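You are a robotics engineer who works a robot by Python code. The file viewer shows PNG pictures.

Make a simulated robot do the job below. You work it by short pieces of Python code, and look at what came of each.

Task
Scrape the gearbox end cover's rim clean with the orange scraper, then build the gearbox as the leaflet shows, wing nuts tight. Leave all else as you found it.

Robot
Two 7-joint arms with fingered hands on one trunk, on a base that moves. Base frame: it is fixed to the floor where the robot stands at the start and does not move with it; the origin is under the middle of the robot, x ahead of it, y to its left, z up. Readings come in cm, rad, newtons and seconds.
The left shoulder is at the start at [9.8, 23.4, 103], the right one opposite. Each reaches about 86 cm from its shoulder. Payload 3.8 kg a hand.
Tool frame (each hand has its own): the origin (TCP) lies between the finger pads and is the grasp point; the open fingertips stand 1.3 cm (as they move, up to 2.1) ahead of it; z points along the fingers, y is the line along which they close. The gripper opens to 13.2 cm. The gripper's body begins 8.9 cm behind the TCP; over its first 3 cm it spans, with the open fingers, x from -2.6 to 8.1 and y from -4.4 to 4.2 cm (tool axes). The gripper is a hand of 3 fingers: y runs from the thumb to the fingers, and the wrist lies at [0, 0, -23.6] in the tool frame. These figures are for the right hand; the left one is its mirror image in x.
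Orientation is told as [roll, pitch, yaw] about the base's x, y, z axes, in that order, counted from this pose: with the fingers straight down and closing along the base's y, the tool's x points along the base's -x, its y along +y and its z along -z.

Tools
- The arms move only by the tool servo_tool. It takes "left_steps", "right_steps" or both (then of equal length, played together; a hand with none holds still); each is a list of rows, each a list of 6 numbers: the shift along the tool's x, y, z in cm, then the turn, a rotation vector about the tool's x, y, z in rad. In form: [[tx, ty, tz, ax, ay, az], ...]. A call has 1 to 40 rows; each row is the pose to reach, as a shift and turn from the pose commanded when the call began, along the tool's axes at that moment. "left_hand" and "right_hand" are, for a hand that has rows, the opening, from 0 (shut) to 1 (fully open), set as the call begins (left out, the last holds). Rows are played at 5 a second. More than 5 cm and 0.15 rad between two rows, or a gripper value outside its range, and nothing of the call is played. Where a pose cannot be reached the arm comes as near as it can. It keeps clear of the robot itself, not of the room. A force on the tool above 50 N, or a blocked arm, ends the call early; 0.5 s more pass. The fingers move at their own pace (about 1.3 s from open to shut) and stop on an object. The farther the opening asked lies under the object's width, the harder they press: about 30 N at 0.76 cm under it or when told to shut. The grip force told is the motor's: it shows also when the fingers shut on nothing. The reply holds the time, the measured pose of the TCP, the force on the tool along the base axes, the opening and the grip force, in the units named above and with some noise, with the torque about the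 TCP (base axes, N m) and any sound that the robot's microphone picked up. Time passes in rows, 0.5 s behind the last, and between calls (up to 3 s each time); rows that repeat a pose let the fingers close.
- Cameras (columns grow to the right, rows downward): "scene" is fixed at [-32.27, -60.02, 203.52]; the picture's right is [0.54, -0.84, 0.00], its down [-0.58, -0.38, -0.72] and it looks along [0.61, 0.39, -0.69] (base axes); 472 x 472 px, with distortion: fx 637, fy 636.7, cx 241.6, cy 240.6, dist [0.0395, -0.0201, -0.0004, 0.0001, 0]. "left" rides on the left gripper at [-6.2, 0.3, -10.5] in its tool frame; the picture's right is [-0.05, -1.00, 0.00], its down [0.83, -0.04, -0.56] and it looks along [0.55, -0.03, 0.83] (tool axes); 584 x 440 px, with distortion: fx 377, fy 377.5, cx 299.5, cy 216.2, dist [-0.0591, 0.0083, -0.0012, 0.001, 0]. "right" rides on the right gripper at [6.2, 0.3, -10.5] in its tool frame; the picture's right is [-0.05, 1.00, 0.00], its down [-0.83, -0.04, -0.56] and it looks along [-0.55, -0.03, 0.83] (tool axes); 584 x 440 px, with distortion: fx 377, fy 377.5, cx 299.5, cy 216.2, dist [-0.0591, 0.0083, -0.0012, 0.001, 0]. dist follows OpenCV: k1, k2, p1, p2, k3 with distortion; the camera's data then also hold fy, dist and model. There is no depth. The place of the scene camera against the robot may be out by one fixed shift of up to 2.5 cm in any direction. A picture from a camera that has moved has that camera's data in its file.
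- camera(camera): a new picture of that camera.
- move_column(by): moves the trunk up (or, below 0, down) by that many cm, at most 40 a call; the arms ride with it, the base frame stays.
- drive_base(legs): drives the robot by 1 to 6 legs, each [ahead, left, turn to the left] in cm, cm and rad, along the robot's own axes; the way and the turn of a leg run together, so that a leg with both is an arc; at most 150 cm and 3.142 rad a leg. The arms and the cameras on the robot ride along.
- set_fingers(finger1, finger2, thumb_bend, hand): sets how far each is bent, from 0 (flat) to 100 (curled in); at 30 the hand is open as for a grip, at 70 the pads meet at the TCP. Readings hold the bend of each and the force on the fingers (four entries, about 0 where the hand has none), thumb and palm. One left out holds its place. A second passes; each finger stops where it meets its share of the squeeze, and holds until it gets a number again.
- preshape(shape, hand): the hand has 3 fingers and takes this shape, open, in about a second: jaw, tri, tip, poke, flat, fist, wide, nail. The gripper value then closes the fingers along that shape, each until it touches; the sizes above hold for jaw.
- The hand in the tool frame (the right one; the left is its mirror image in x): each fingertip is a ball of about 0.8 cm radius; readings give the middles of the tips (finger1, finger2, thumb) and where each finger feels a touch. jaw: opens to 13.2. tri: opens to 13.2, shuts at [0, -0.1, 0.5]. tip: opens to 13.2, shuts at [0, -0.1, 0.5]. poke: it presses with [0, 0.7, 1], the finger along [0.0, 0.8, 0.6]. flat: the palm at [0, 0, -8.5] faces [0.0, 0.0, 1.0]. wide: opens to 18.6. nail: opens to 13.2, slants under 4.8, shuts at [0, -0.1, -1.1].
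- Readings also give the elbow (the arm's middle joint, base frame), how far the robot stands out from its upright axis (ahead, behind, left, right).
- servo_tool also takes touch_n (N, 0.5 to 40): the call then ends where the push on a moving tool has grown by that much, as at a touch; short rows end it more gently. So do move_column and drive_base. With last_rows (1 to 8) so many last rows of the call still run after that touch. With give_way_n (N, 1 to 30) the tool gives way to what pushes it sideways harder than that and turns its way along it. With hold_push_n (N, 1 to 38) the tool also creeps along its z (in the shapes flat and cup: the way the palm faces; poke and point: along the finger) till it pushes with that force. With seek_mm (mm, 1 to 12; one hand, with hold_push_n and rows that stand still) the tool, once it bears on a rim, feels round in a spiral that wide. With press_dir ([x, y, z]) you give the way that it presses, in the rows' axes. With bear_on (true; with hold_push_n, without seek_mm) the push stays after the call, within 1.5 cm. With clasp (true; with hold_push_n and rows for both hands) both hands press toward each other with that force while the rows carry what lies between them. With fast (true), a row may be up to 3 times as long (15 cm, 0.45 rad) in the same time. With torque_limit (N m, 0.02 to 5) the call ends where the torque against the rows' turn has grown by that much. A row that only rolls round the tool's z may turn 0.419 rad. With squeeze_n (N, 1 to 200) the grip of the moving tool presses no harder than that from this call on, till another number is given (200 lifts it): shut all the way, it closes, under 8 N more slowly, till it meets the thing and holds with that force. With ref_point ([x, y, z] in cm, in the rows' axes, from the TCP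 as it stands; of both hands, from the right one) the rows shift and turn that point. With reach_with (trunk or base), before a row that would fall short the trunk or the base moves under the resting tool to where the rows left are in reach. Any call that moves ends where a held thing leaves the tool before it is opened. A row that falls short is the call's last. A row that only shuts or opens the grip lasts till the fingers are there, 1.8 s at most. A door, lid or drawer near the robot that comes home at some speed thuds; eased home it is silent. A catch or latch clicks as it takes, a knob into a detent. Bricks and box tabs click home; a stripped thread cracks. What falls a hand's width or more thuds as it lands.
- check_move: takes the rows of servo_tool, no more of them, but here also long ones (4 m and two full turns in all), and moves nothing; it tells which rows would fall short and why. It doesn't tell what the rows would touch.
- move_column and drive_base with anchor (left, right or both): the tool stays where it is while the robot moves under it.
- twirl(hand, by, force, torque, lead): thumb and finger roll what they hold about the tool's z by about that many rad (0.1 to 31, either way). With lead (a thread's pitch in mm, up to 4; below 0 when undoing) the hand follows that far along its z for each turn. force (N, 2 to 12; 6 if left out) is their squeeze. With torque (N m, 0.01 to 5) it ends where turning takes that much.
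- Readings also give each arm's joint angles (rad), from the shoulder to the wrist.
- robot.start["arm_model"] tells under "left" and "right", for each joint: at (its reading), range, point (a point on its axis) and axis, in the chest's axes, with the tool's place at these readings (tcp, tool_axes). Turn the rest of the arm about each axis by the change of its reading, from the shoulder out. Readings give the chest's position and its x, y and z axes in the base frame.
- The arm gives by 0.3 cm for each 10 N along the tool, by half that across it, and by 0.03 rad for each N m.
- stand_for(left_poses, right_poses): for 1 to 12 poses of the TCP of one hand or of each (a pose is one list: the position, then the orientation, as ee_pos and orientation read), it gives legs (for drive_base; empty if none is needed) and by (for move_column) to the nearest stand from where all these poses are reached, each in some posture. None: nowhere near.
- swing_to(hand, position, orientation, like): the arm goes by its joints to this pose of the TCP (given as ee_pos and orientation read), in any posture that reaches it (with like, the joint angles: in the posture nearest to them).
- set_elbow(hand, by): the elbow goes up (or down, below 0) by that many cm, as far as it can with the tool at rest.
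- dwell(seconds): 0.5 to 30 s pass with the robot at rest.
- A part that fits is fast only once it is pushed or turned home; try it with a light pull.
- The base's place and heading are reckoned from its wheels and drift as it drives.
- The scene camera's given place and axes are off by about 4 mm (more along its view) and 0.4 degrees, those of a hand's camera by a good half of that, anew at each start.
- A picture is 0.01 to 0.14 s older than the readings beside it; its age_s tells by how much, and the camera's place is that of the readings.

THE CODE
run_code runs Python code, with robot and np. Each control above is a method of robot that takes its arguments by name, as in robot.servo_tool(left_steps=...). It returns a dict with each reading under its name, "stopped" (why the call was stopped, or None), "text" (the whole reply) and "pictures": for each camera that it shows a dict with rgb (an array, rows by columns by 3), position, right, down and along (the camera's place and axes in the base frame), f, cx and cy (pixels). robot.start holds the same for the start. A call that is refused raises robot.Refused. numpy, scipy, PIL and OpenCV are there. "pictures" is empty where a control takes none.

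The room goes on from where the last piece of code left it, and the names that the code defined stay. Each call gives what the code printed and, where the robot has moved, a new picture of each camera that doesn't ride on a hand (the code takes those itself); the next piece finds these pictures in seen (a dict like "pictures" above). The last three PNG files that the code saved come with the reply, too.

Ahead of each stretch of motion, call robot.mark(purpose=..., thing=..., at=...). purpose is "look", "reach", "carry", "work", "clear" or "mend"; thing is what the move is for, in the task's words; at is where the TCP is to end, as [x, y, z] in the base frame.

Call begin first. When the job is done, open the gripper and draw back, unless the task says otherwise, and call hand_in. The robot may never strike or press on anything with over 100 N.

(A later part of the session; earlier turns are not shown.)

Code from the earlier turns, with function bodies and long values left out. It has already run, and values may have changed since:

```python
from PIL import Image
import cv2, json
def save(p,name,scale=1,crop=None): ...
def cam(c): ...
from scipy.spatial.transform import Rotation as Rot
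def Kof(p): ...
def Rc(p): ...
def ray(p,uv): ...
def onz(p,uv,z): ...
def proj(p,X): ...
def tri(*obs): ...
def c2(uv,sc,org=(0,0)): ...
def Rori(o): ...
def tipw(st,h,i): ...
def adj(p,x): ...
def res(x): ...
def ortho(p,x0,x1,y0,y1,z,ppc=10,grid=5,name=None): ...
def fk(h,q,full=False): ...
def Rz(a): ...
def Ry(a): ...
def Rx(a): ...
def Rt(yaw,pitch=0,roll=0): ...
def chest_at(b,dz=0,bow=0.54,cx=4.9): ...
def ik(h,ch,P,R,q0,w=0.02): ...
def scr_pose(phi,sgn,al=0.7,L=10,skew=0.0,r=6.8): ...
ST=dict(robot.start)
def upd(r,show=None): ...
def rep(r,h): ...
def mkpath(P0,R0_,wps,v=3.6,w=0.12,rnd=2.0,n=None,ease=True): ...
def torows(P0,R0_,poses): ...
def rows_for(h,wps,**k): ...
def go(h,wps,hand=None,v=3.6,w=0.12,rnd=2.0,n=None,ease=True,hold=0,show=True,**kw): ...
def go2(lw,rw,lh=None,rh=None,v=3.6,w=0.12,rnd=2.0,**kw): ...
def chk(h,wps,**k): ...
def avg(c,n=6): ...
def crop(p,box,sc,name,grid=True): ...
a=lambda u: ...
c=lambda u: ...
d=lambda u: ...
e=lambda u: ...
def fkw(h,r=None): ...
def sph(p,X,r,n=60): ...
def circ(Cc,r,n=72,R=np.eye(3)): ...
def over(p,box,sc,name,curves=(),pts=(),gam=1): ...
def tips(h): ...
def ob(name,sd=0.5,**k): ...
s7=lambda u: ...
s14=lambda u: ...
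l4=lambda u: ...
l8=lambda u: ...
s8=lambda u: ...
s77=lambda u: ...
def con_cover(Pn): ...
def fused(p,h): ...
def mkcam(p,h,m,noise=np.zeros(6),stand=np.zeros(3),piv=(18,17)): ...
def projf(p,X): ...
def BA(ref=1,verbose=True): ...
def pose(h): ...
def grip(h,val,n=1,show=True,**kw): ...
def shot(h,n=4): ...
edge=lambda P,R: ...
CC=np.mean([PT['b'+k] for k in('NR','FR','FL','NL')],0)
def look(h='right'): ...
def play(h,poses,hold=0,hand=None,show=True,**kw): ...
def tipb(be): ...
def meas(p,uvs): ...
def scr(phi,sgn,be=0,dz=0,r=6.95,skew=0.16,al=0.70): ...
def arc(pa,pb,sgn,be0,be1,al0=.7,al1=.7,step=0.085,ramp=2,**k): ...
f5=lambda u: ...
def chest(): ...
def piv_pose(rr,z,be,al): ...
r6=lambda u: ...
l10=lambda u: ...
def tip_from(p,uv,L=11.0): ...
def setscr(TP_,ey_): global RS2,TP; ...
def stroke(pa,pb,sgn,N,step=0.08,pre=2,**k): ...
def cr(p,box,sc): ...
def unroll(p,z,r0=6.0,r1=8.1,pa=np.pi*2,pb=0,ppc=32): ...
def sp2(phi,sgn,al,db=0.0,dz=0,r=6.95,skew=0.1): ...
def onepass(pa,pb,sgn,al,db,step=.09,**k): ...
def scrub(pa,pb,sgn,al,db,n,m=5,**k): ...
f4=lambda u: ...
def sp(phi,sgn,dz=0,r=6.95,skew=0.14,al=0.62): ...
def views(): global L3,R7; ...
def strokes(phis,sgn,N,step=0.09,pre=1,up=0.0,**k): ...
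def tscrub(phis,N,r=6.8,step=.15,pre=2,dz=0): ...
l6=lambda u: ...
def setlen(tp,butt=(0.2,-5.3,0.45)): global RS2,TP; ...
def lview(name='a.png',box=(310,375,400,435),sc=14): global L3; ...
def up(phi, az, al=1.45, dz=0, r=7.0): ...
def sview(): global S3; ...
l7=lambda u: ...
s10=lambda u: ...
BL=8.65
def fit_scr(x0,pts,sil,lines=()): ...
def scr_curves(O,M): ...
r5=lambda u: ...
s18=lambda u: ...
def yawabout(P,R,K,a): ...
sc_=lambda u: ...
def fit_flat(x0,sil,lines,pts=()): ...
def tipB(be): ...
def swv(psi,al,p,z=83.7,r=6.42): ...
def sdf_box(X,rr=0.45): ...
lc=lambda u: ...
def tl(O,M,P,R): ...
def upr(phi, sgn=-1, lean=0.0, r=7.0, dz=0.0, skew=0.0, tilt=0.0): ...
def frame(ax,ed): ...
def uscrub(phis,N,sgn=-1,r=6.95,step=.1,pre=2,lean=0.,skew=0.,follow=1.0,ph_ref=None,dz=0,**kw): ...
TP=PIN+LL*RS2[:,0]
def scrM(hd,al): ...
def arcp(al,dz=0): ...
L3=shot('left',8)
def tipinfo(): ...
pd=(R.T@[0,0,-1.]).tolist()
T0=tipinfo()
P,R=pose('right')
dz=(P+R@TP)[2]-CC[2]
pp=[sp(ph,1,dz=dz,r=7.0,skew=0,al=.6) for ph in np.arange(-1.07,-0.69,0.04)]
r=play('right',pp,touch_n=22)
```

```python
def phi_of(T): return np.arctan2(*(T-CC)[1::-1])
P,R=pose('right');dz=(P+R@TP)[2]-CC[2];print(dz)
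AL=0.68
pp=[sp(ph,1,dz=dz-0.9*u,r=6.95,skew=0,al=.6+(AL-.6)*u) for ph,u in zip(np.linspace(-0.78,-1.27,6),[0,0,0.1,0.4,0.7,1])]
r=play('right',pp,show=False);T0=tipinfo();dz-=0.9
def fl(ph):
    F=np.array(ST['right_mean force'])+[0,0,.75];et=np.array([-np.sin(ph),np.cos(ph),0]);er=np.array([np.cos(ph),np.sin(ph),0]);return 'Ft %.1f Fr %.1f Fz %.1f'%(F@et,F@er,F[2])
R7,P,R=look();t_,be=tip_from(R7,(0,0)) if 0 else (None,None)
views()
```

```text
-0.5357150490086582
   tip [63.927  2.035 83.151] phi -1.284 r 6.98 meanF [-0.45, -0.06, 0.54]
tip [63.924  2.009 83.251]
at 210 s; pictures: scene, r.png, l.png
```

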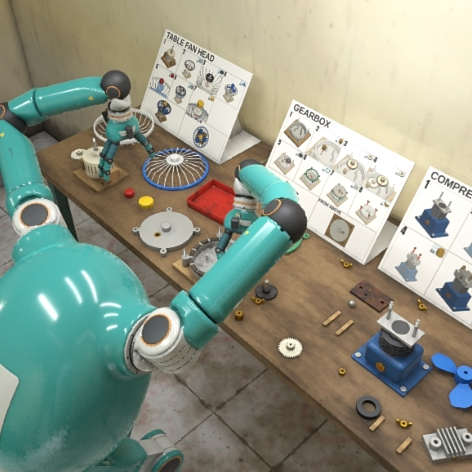

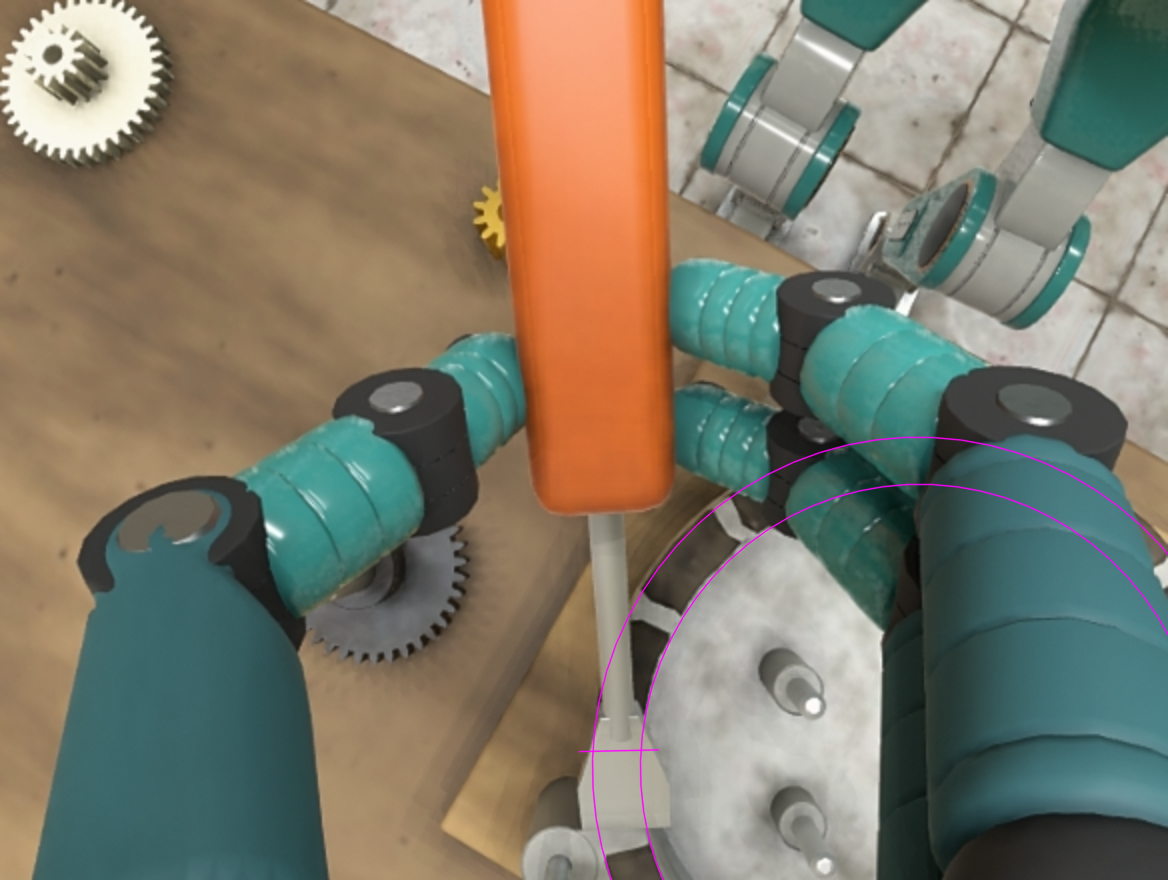

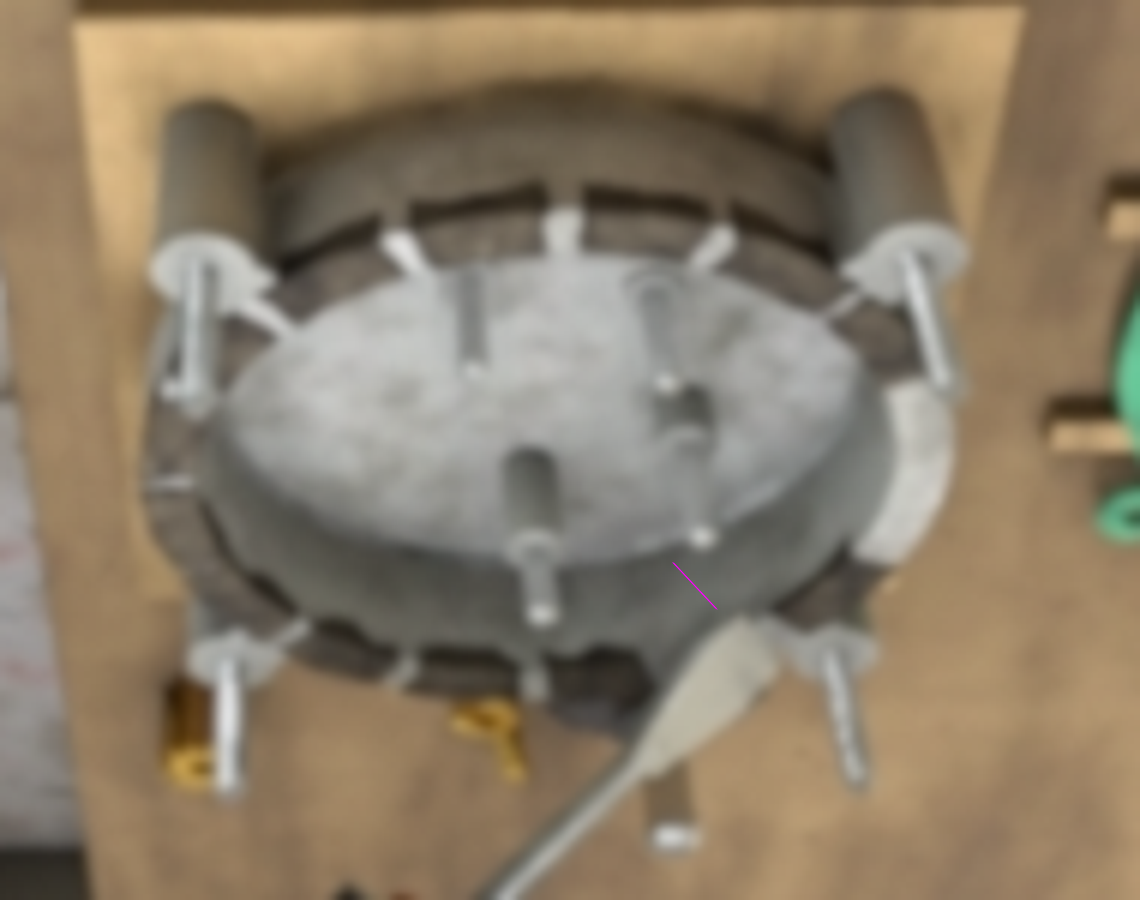

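```python
P,R=pose('right');ph=-1.08;et=np.array([-np.sin(ph),np.cos(ph),0])
def tipv():
    p=shot('right',1);return p
imgs=[]
for i in range(8):
    st=R.T@et*(0.35 if i==0 else 0.2)
    r=upd(robot.servo_tool(right_steps=[list(st)+[0,0,0]]*3))
    p=shot('right',2);imgs.append(cv2.resize(p['rgb'][340:440,260:370],None,fx=2.6,fy=2.6,interpolation=cv2.INTER_CUBIC))
    F=np.array(ST['right_mean force'])
    print(i,fl(ph),'s %.2f'%((pose('right')[0]-P)@et),'z %.2f'%pose('right')[0][2],ST['right_finger forces'],r['stopped'])
    if np.linalg.norm(F)>20: break
while len(imgs)<8: imgs.append(imgs[-1]*0)
Image.fromarray(np.vstack([np.hstack(imgs[:4]),np.hstack(imgs[4:])])).save('m.png');views()
```

```text
0 Ft -0.6 Fr -0.1 Fz 2.1 s 0.31 z 90.35 [13.9, 15.0, 0.0, 0.0, 29.1, 0.0] None
1 Ft -0.2 Fr 0.1 Fz 1.5 s 0.47 z 90.36 [14.0, 14.9, 0.0, 0.1, 29.0, 0.0] None
2 Ft -0.0 Fr -0.1 Fz 1.6 s 0.77 z 90.41 [14.2, 14.7, 0.0, 0.0, 29.0, 0.0] None
3 Ft -0.1 Fr 0.0 Fz 1.2 s 0.92 z 90.45 [14.2, 14.8, 0.1, 0.0, 29.0, 0.1] None
4 Ft -0.3 Fr -0.2 Fz 1.0 s 1.03 z 90.44 [14.2, 14.7, 0.0, 0.1, 28.9, 0.1] None
5 Ft 0.0 Fr 0.3 Fz 0.9 s 1.28 z 90.47 [14.3, 14.7, 0.1, 0.1, 29.1, 0.1] None
6 Ft 0.0 Fr -0.0 Fz 0.9 s 1.50 z 90.34 [14.3, 14.7, 0.0, 0.0, 29.3, 0.0] None
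7 Ft -0.0 Fr -0.0 Fz 1.0 s 1.70 z 90.38 [14.4, 14.7, 0.0, 0.0, 29.2, 0.0] None
tip [65.34   2.802 83.262]
at 216 s; pictures: scene, m.png, r.png, l.png
```

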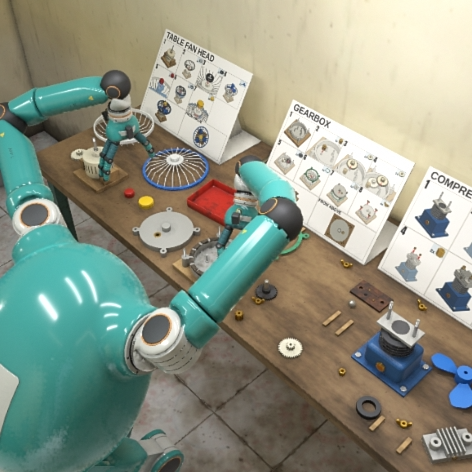

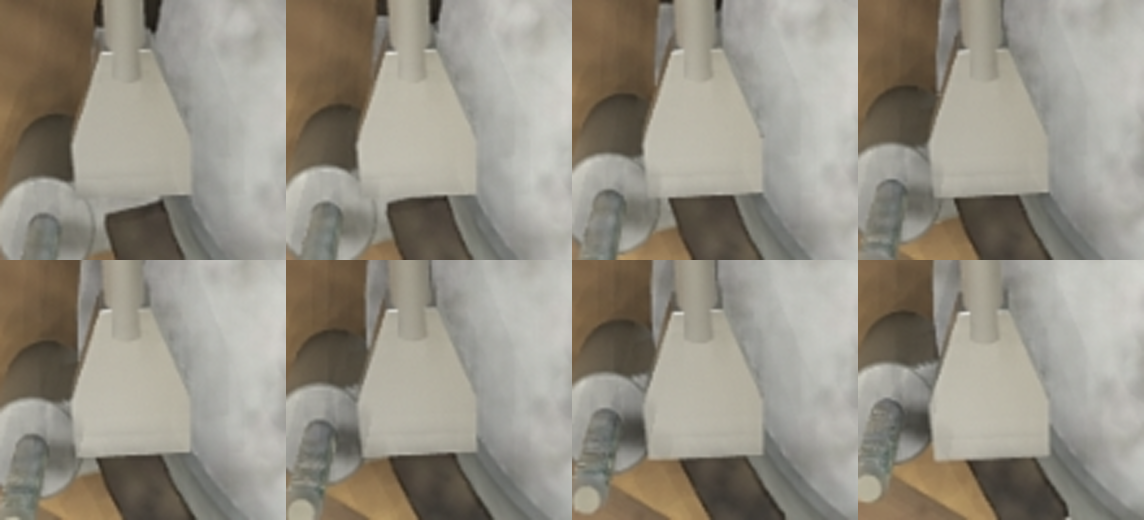

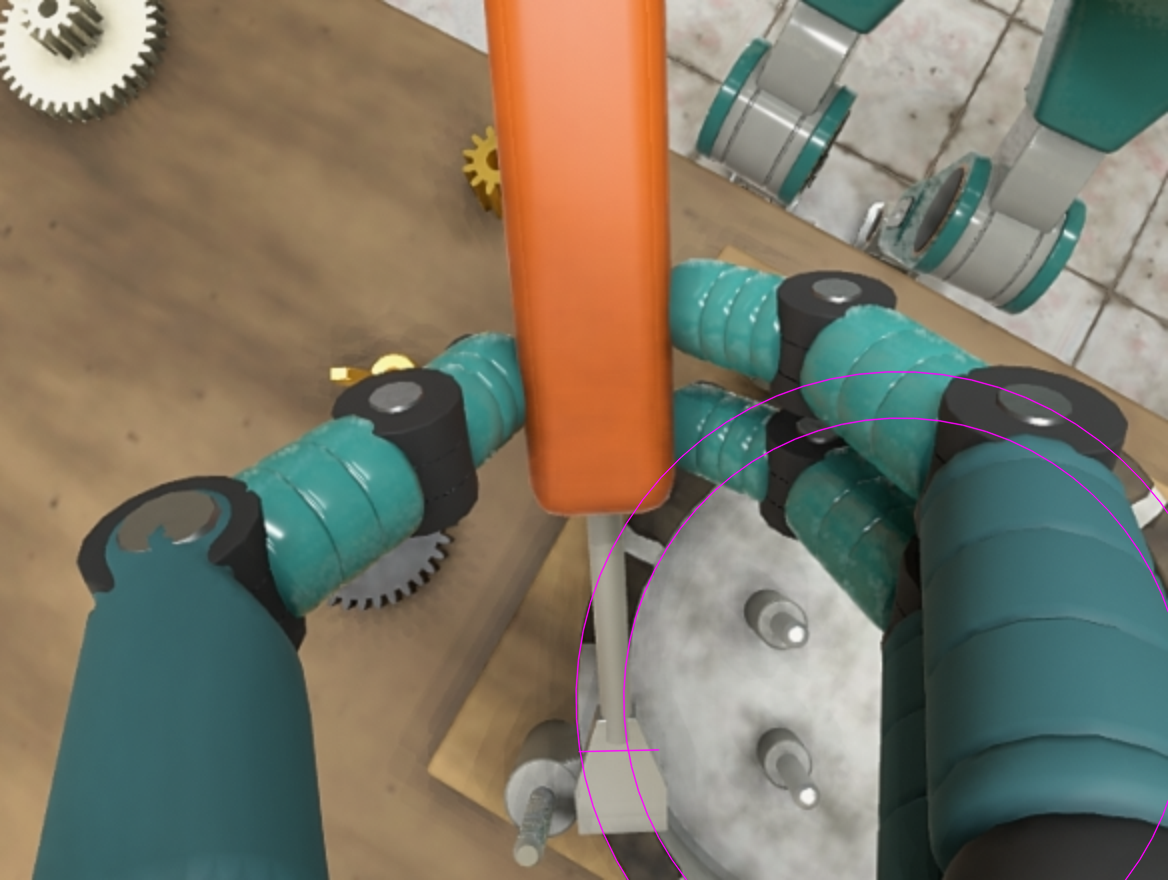

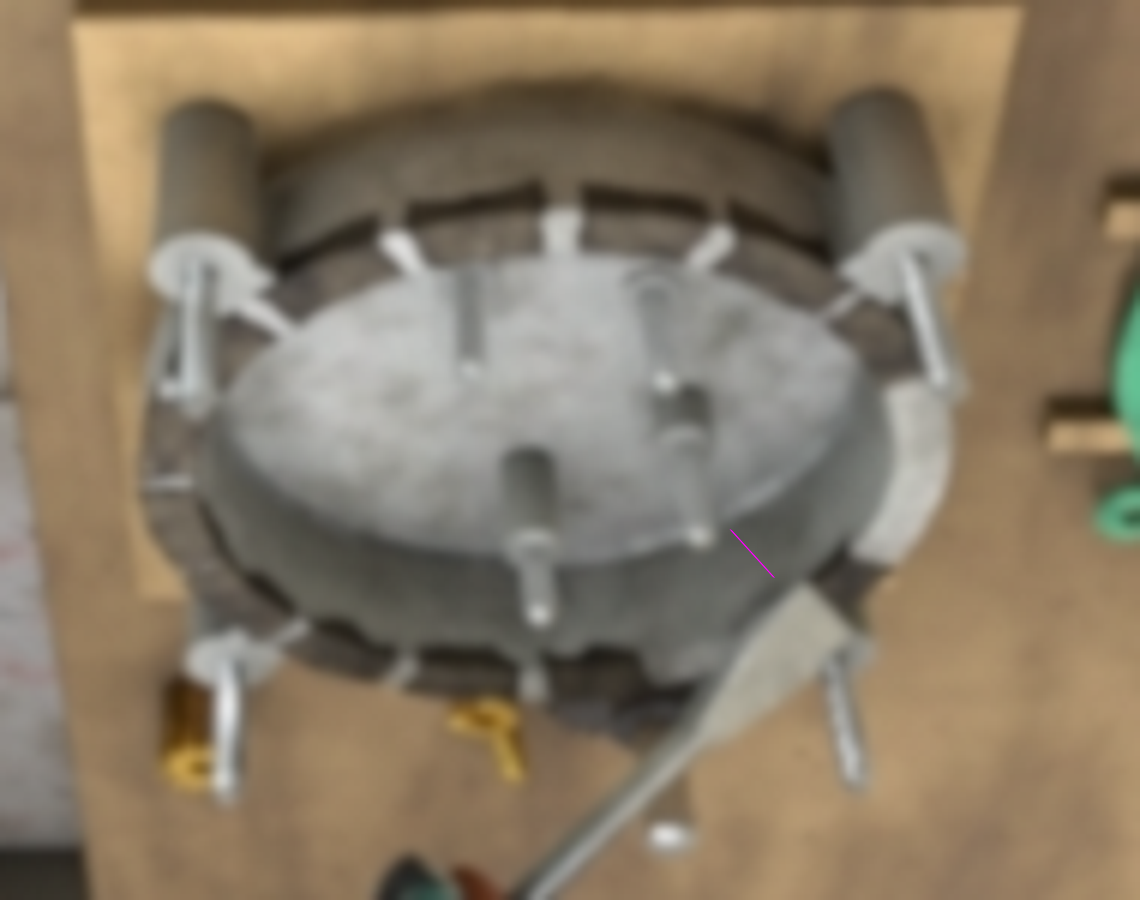

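```python
TIP0=np.array([-10.8,0.05,0.5]);psi=0.15
P,R=pose('right');b0=-0.14
Pi,Ri=swv(psi,.52,.52-b0,r=5.7,z=83.9)
robot.mark(purpose='carry',thing='orange scraper',at=Pi.tolist())
r=go('right',[(P+[0,0,3.0],R),(Pi+[0,0,2.6],Ri),(Pi+[0,0,1.2],Ri)],v=2.0,w=0.1,rnd=0.8,squeeze_n=13,hand=0.0)
TP=tipB(b0);RS2=np.eye(3);views()
```

```text
t 218.0 stopped: None
  right P [58.49, 8.23, 90.95] o [0.005, 0.661, 0.157] F [0.4, 0.0, -0.8] T [0.01, 0.0, -0.04] open 2.19 grip 13.1 ff [6.5, 4.7, 0.0, 0.0, 11.4, 0.1] 
    tips [[1.21, 1.68, 0.38], [-1.18, 1.73, 0.52], [-0.06, -1.98, 0.4]] q [2.524, 0.497, -1.885, 1.244, 2.59, -1.791, -0.878] el [52.17, -10.14, 116.76]
  | right joints allow a turn about the tool's z of: [4.014, -2.269]
tip [67.375  9.598 85.178]
at 218 s; pictures: scene, r.png, l.png
```

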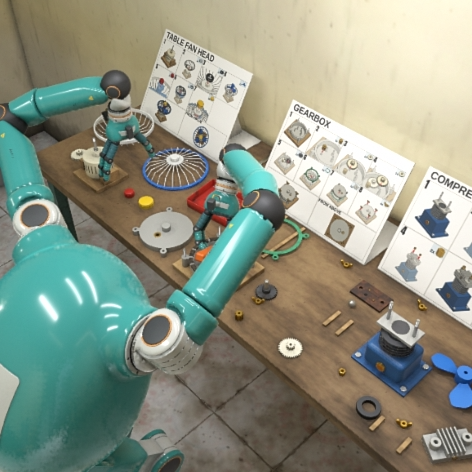

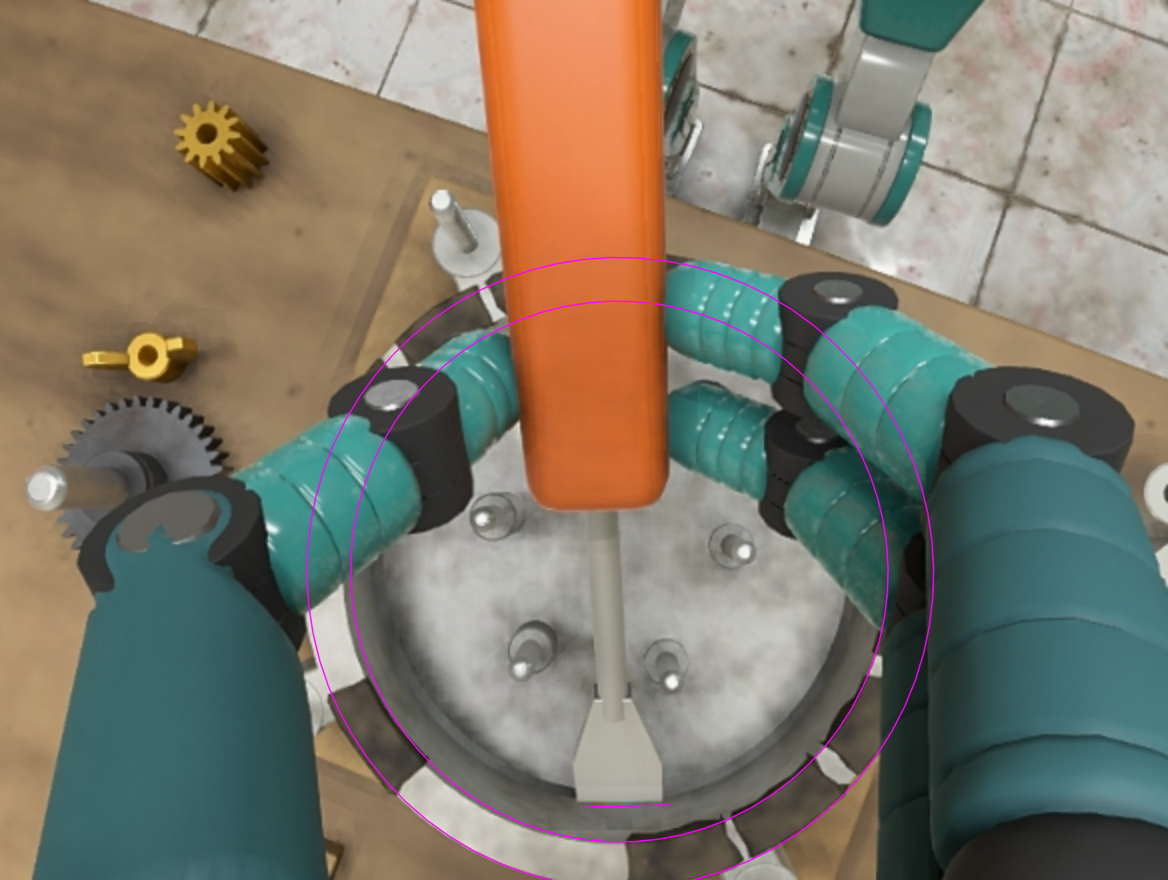

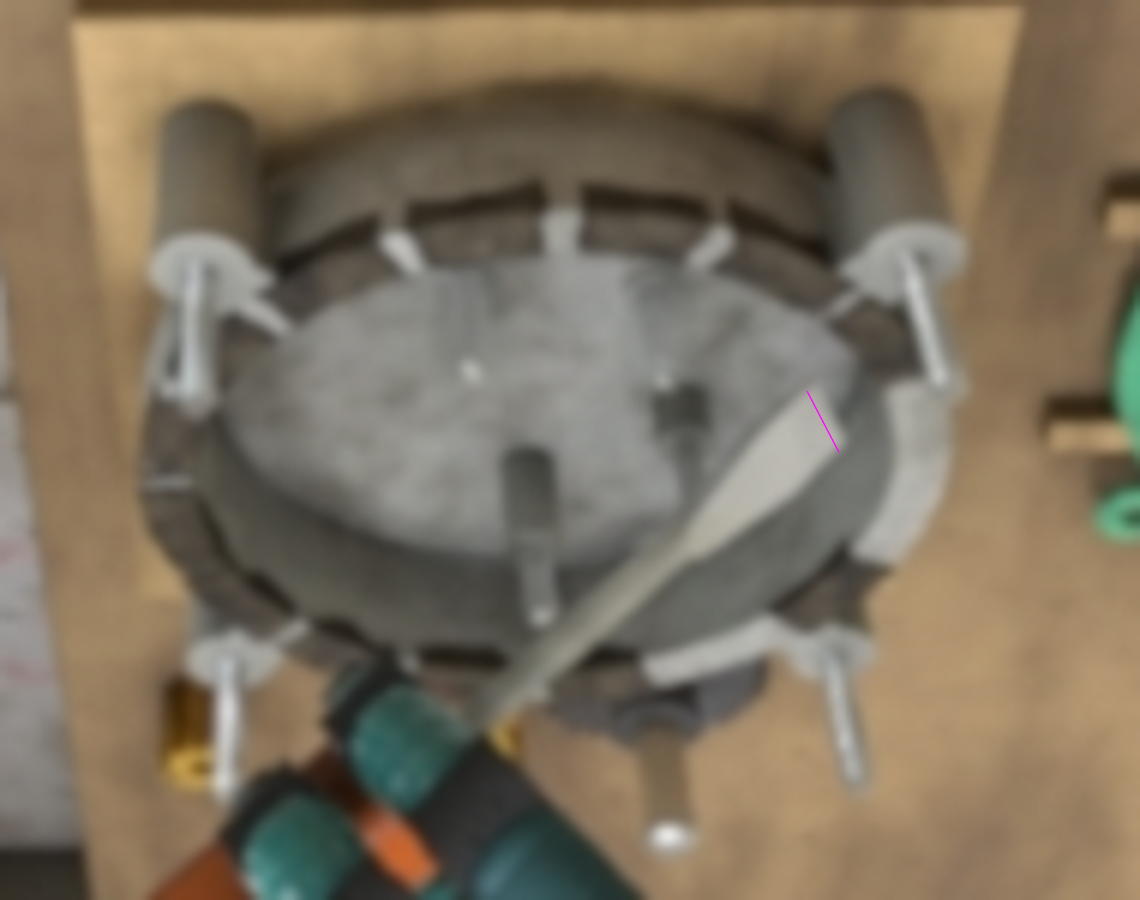

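```python
RA4=R7
pp=[swv(psi,.52,.66,r=5.8,z=84.4),swv(psi,.52,.66,r=6.0,z=83.8),swv(psi,.52,.66,r=6.35,z=83.7)]
for u in np.linspace(0,1,14)[1:]: pp.append(swv(psi,.52+.91*u,.66-.92*u,r=6.45,z=83.7))
robot.mark(purpose='work',thing='orange scraper',at=pp[-1][0].tolist())
r=play('right',pp,touch_n=10)
print(ST['right_touch'])
TP=tipB(1.69);views()
```

```text
t 223.1 stopped: None
  right P [66.84, 9.36, 94.64] o [0.0, -0.257, 0.147] F [0.3, -0.7, -0.6] T [0.0, 0.02, -0.02] open 1.81 grip 13.1 ff [9.0, 0.5, 0.0, 0.0, 8.7, 0.0] 
    tips [[1.24, 1.94, 0.56], [-1.22, 0.65, 0.11], [0.02, -1.66, 0.28]] q [2.693, 0.787, -1.752, 1.777, 1.927, -1.194, -0.487] el [46.94, -17.32, 122.75]
  | right joints allow a turn about the tool's z of: [3.665, -2.443]
[[0.93, 1.41, 0.42], [-0.36, 0.43, 0.05], [0.17, -0.96, 0.41]]
tip [68.388  9.661 83.498]
at 223 s; pictures: scene, r.png, l.png
```

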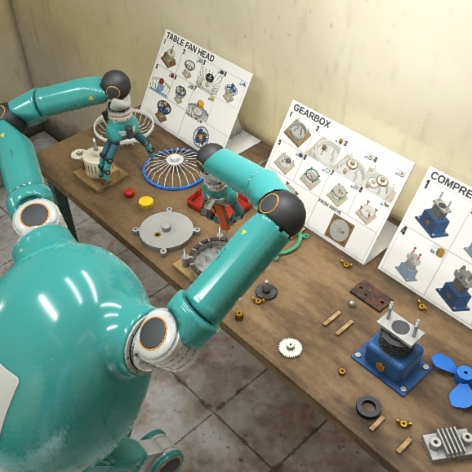

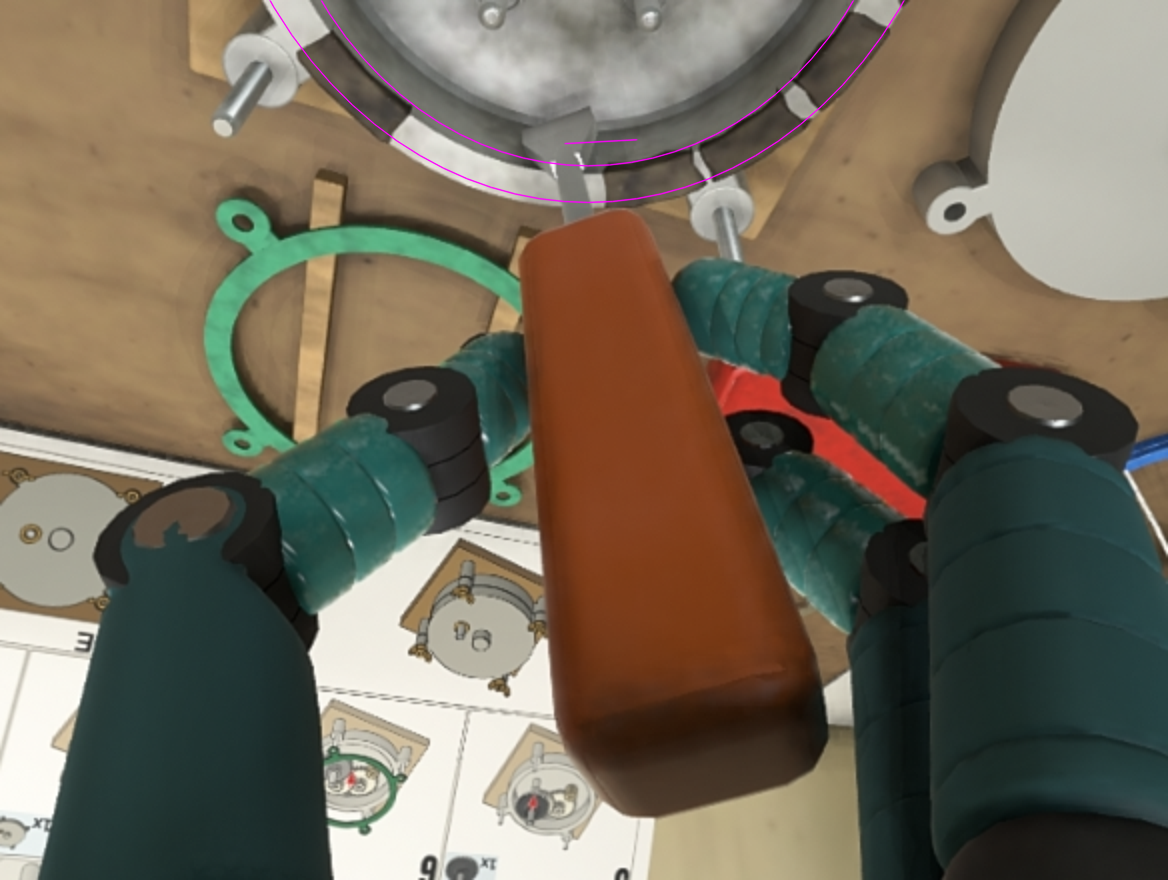

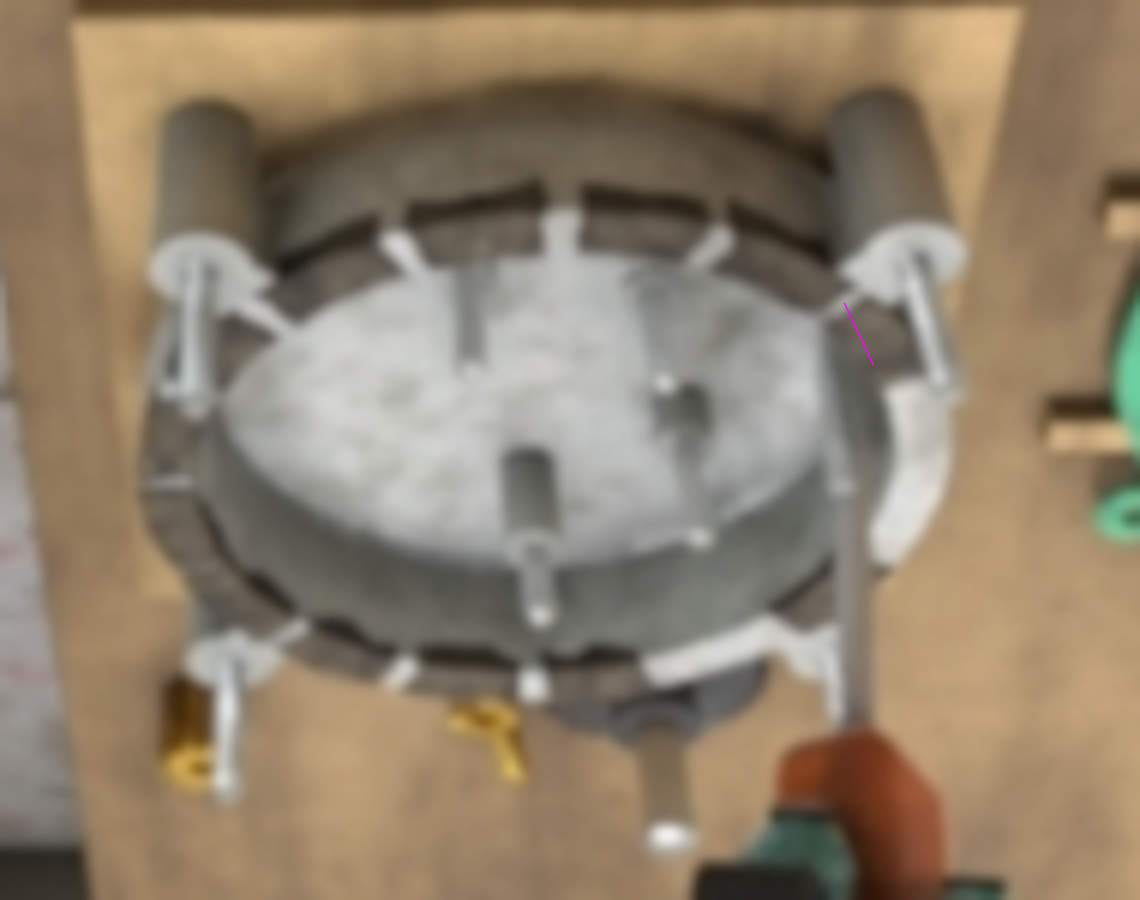

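```python
PIN=np.array([0.58,0.2,0.42])
RS2=frame([0.02,-0.08,1],[0.22,0.975,0.08]);TP=PIN+11.0*RS2[:,0]
P,R=pose('right')
P1,R1=upr(-1.22,dz=1.4,r=6.9);P2,R2=upr(-1.22,dz=0.6,r=6.9)
robot.mark(purpose='carry',thing='orange scraper',at=P2.tolist())
r=go('right',[(P+[-0.5,0,2.6],R),(P1,R1),(P2,R2)],v=1.8,w=0.08,rnd=0.8)
print(ST['right_touch']);views()
```

```text
t 225.3 stopped: None
  right P [64.91, 2.14, 97.02] o [0.075, -0.021, 0.128] F [-0.4, 1.1, -1.5] T [-0.01, -0.02, 0.01] open 1.72 grip 13.0 ff [9.2, 0.3, 0.1, 0.1, 9.1, 0.1] 
    tips [[1.24, 1.94, 0.56], [-1.22, 0.65, 0.11], [0.02, -1.66, 0.28]] q [2.569, 0.958, -1.623, 1.67, 2.112, -1.459, -0.73] el [45.68, -23.15, 120.27]
  | right joints allow a turn about the tool's z of: [4.014, -2.443]
[[0.99, 1.44, 0.46], None, [0.23, -1.02, 0.36]]
tip [64.399  2.188 85.575]
at 225 s; pictures: scene, r.png, l.png
```

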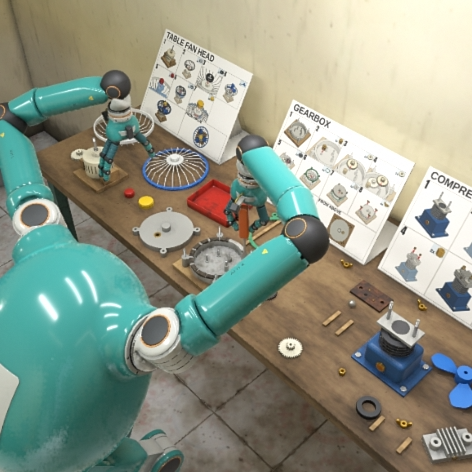

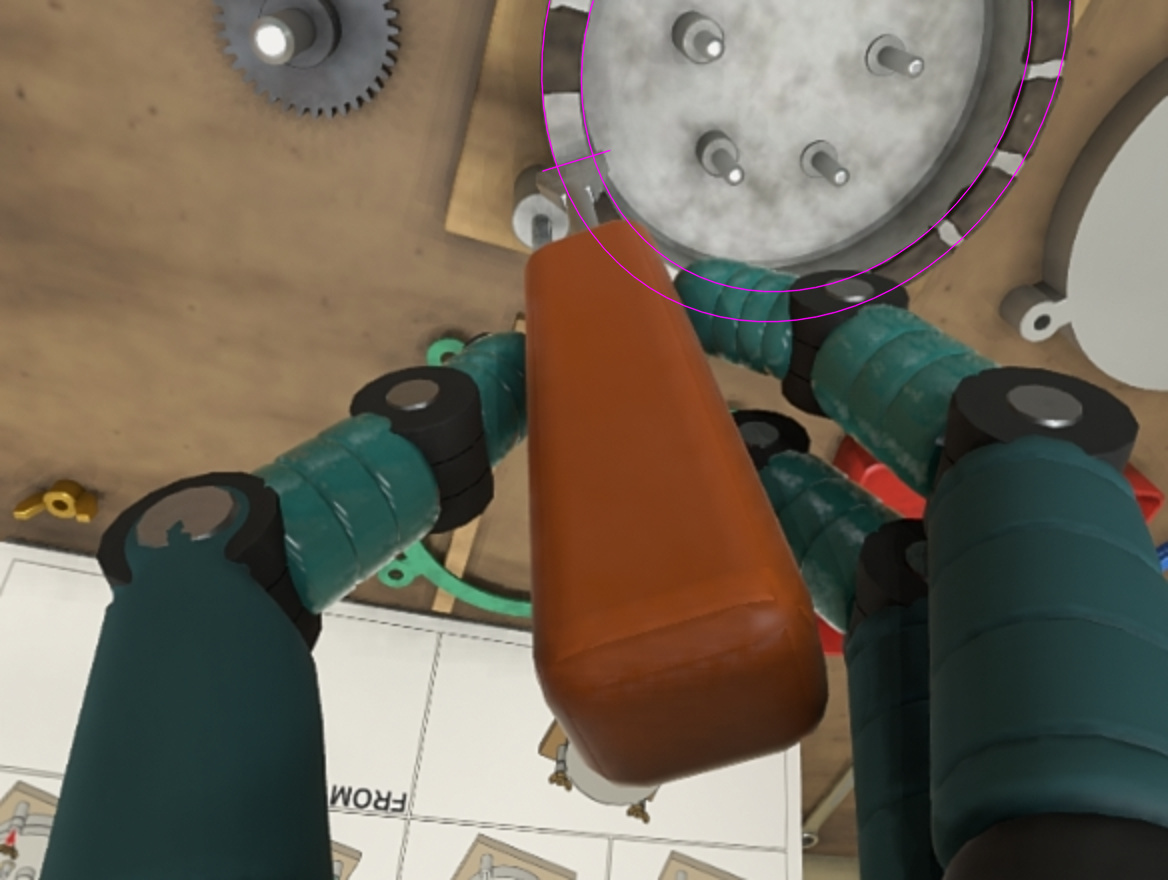

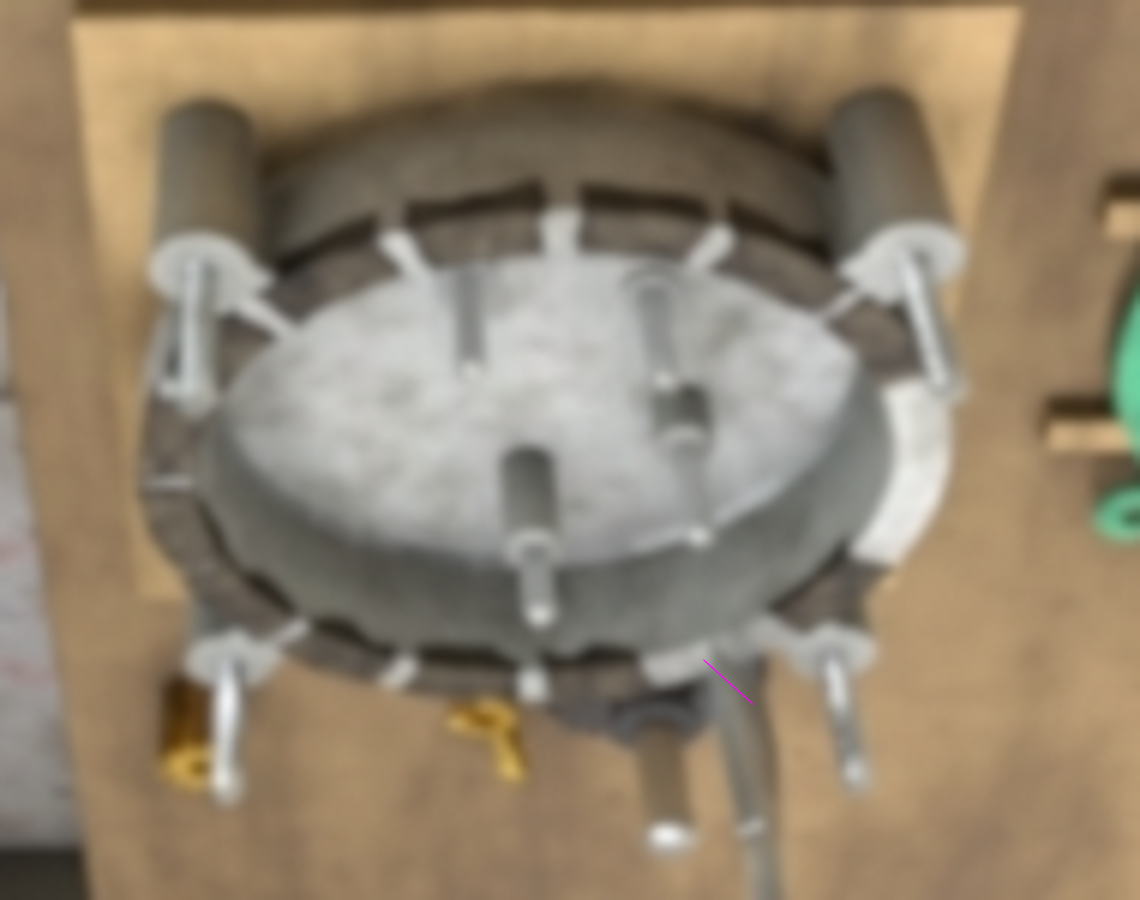

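```python
RA5=R7;P,R=R7['toolc']
sil=[(R7,e(u),.03) for u in [(525,275),(527,450),(532,640),(560,725),(630,785),(720,768),(800,740),(828,690),(808,590),(750,460),(680,300),(620,221),(560,240)]]
pts=[(R7,e((538,171)),[BL,-1,0],1.5),(R7,e((605,150)),[BL,1,0],1.5)]
ln=[(L3,lc((752,826)),.06),(L3,lc((766,890)),.06)]
O,M=fit_scr(np.r_[P+R@[0.6,0.1,2.7],Rot.from_matrix(R@RS2).as_rotvec()],pts,sil,ln)
so,sm=tl(O,M,P,R)
T0=O+BL*M[:,0];ph0=phi_of(T0);r0=np.linalg.norm((T0-CC)[:2]);Lp=(so+BL*sm[:,0]-PIN)@sm[:,0];print(ph0,r0,Lp)
RS2=frame([0.085,-0.04,1],[0.24,0.97,0.0]);TP=PIN+Lp*RS2[:,0]
P,R=pose('right');P1,R1=upr(ph0,r=r0,dz=T0[2]-CC[2]);print(P1-P)
robot.mark(purpose='work',thing='orange scraper',at=(P1-[0,0,2.7]).tolist())
pp=[(P,R)]*3+mkpath(P,R,[(P1,R1)],v=0.4,w=0.03,ease=False)
r=play('right',pp,hold=13,hold_push_n=22,bear_on=True,press_dir=(R.T@[0,0,-1.]).tolist())
print(ST['right_touch']);P_,R_=pose('right');TP=R_.T@(np.r_[T0[:2],84.81]-P_);print(TP);views()
```

```text
res [ 0.   0.7 -0.1  0.3 -0.1  0.3 -0.1  0.8 -0.6  0.8 -0.9  0.7  0.6  0.  -0.4 -0.5 -0.2 -0.7  0.8]
front [ 0.636 -0.046  2.927] axis [ 0.009 -0.089  0.996] edge [0.24  0.967 0.084] butt [ 0.548  0.807 -6.635] tip [ 0.716 -0.815 11.542] | base tip [64.501  2.075 85.407] axis [ 0.013 -0.011 -1.   ]
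-1.2047350426460777 7.128531270367945 11.168939328459473
[ 0.105 -0.124  0.068]
t 229.4 stopped: None
  right P [65.2, 1.96, 94.4] o [0.047, -0.09, 0.116] F [-0.5, -3.1, 20.3] T [-0.14, 0.15, -0.01] open 1.75 grip 13.6 ff [10.1, 0.8, 0.0, 0.1, 13.4, 11.0] 
    tips [[1.24, 1.94, 0.56], [-1.23, 0.5, 0.1], [-0.07, -1.54, 0.3]] q [2.541, 0.972, -1.634, 1.766, 2.002, -1.379, -0.649] el [45.75, -23.66, 119.64]
  | right joints allow a turn about the tool's z of: [3.84, -2.443]
[[1.1, 1.37, 0.55], [-0.81, 2.14, -9.1], [0.25, -0.9, 0.2]]
[ 1.555 -0.231  9.462]
tip [64.497  2.055 84.826]
at 229 s; pictures: scene, r.png, l.png
```

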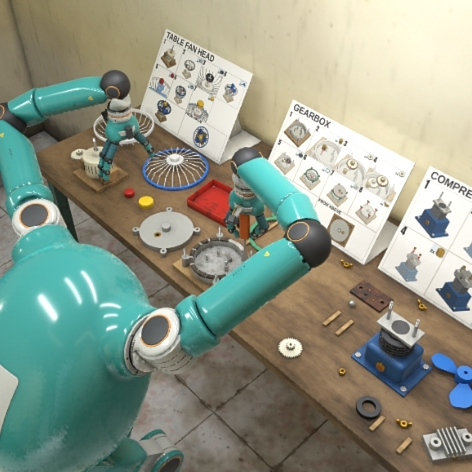

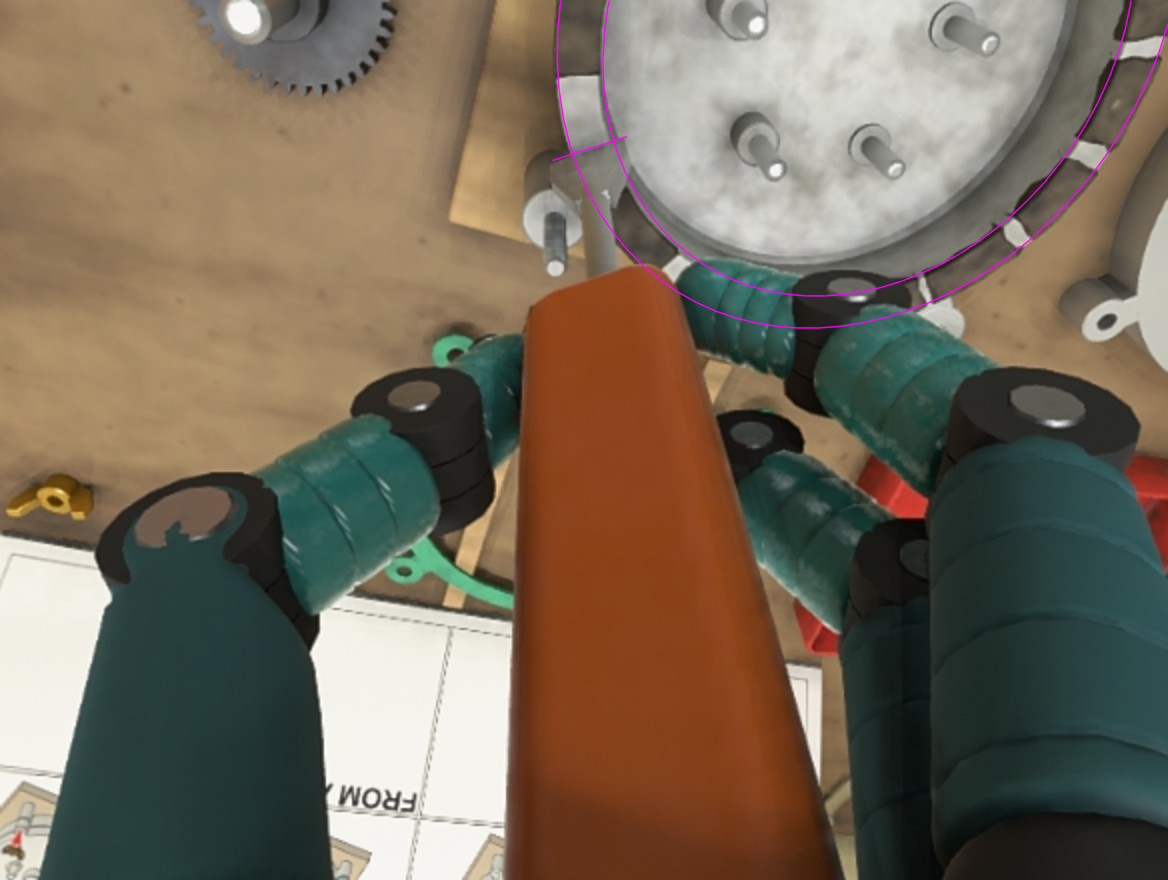

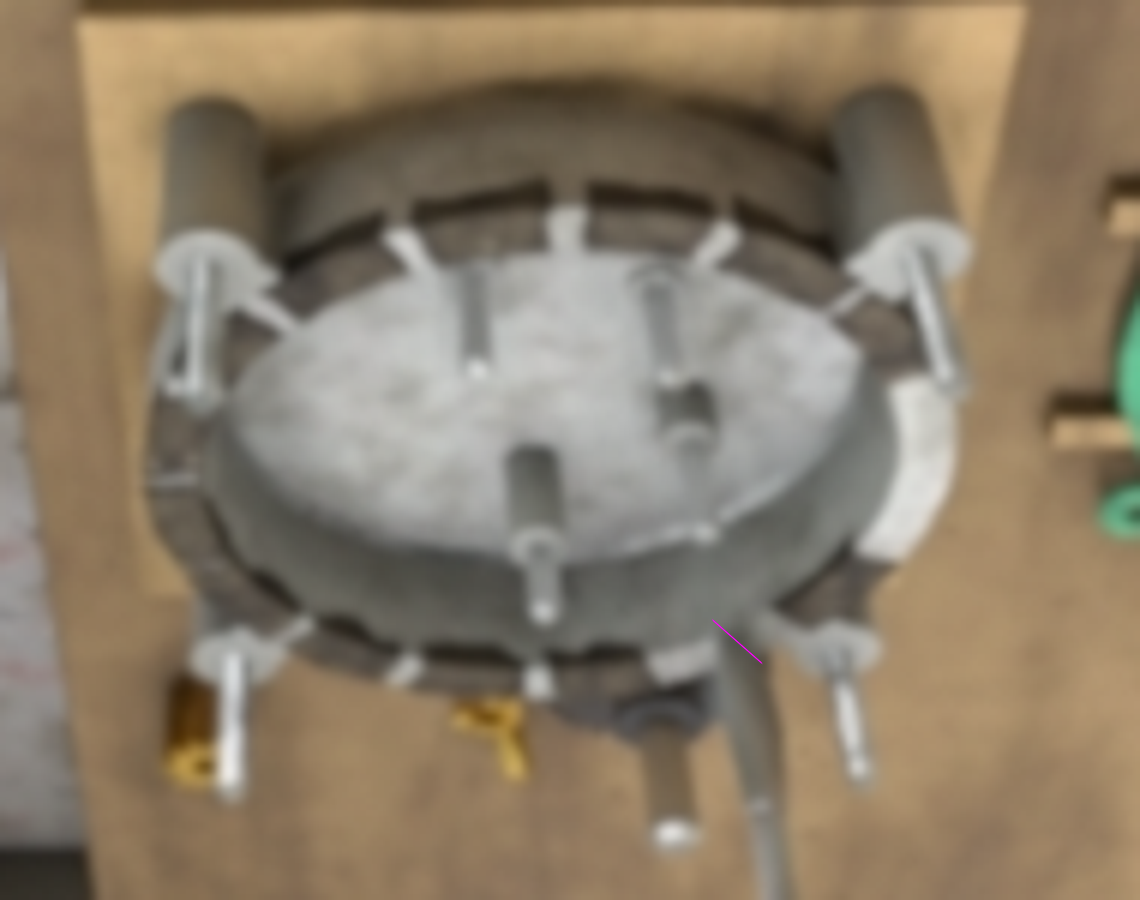

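```python
RS2=frame([0.093,-0.055,1],[0.28,0.96,0.0])
def lstroke(pb,N,l0,l1,sg,r=7.0,step=.07,nl=3,pre=1,skew=0.,**kw):
    # sg=+1: toward growing phi (edge sign -1); sg=-1: toward falling phi (edge sign +1)
    P,R=pose('right');T0=P+R@TP;pa=phi_of(T0);pa+=2*np.pi*round((pb-sg*1.5-pa)/2/np.pi);dz=T0[2]-CC[2];r0=np.linalg.norm((T0-CC)[:2])
    pp=[(P,R)]*pre;ph=pa
    for i in range(nl):
        u=(i+1)/nl;ph=ph+sg*step*0.4*u*u;pp.append(upr(ph,-sg,sg*(l0+(l1-l0)*u),r0+(r-r0)*u*.5,dz,skew))
    n=max(1,int(np.ceil(abs(pb-ph)/step-1e-6)))
    for i in range(n): pp.append(upr(ph+(pb-ph)*(i+1)/n,-sg,sg*l1,r,dz,skew))
    robot.mark(purpose='work',thing="gearbox end cover's rim",at=pp[-1][0].tolist());print('rows',len(pp))
    r_=play('right',pp,hold_push_n=N,bear_on=True,press_dir=(R.T@[0,0,-1.]).tolist(),**kw)
    T=tipinfo();F=np.array(ST['right_contact_force']);ph=phi_of(T);print('   Ft %.1f Fr %.1f'%(F@[-np.sin(ph),np.cos(ph),0]*sg,F@[np.cos(ph),np.sin(ph),0]),ST['right_touch']);return r_
r=lstroke(-0.62,22,0,0.33,1)
views()
```

```text
rows 12
t 232.3 stopped: None
  right P [66.42, 2.11, 93.83] o [0.149, -0.414, 0.641] F [-2.5, -3.6, 17.9] T [0.07, 0.0, -0.05] open 1.72 grip 13.3 ff [9.5, 1.9, 0.1, 0.0, 10.3, 14.5] 
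    tips [[1.18, 2.14, 0.49], [-1.21, 0.46, 0.22], [0.03, -1.42, 0.15]] q [2.363, 1.182, -1.503, 1.922, 1.929, -1.089, -1.241] el [42.75, -30.09, 115.46]
  | right joints allow a turn about the tool's z of: [4.538, -1.745]
   tip [67.636  4.473 84.604] phi -0.643 r 7.10 meanF [0.26, -1.06, 16.65]
   Ft -4.4 Fr 0.2 [[1.0, 1.65, 0.52], [-0.49, 0.32, 0.08], [0.16, -0.79, 0.19]]
tip [67.644  4.467 84.714]
at 232 s; pictures: scene, r.png, l.png
```

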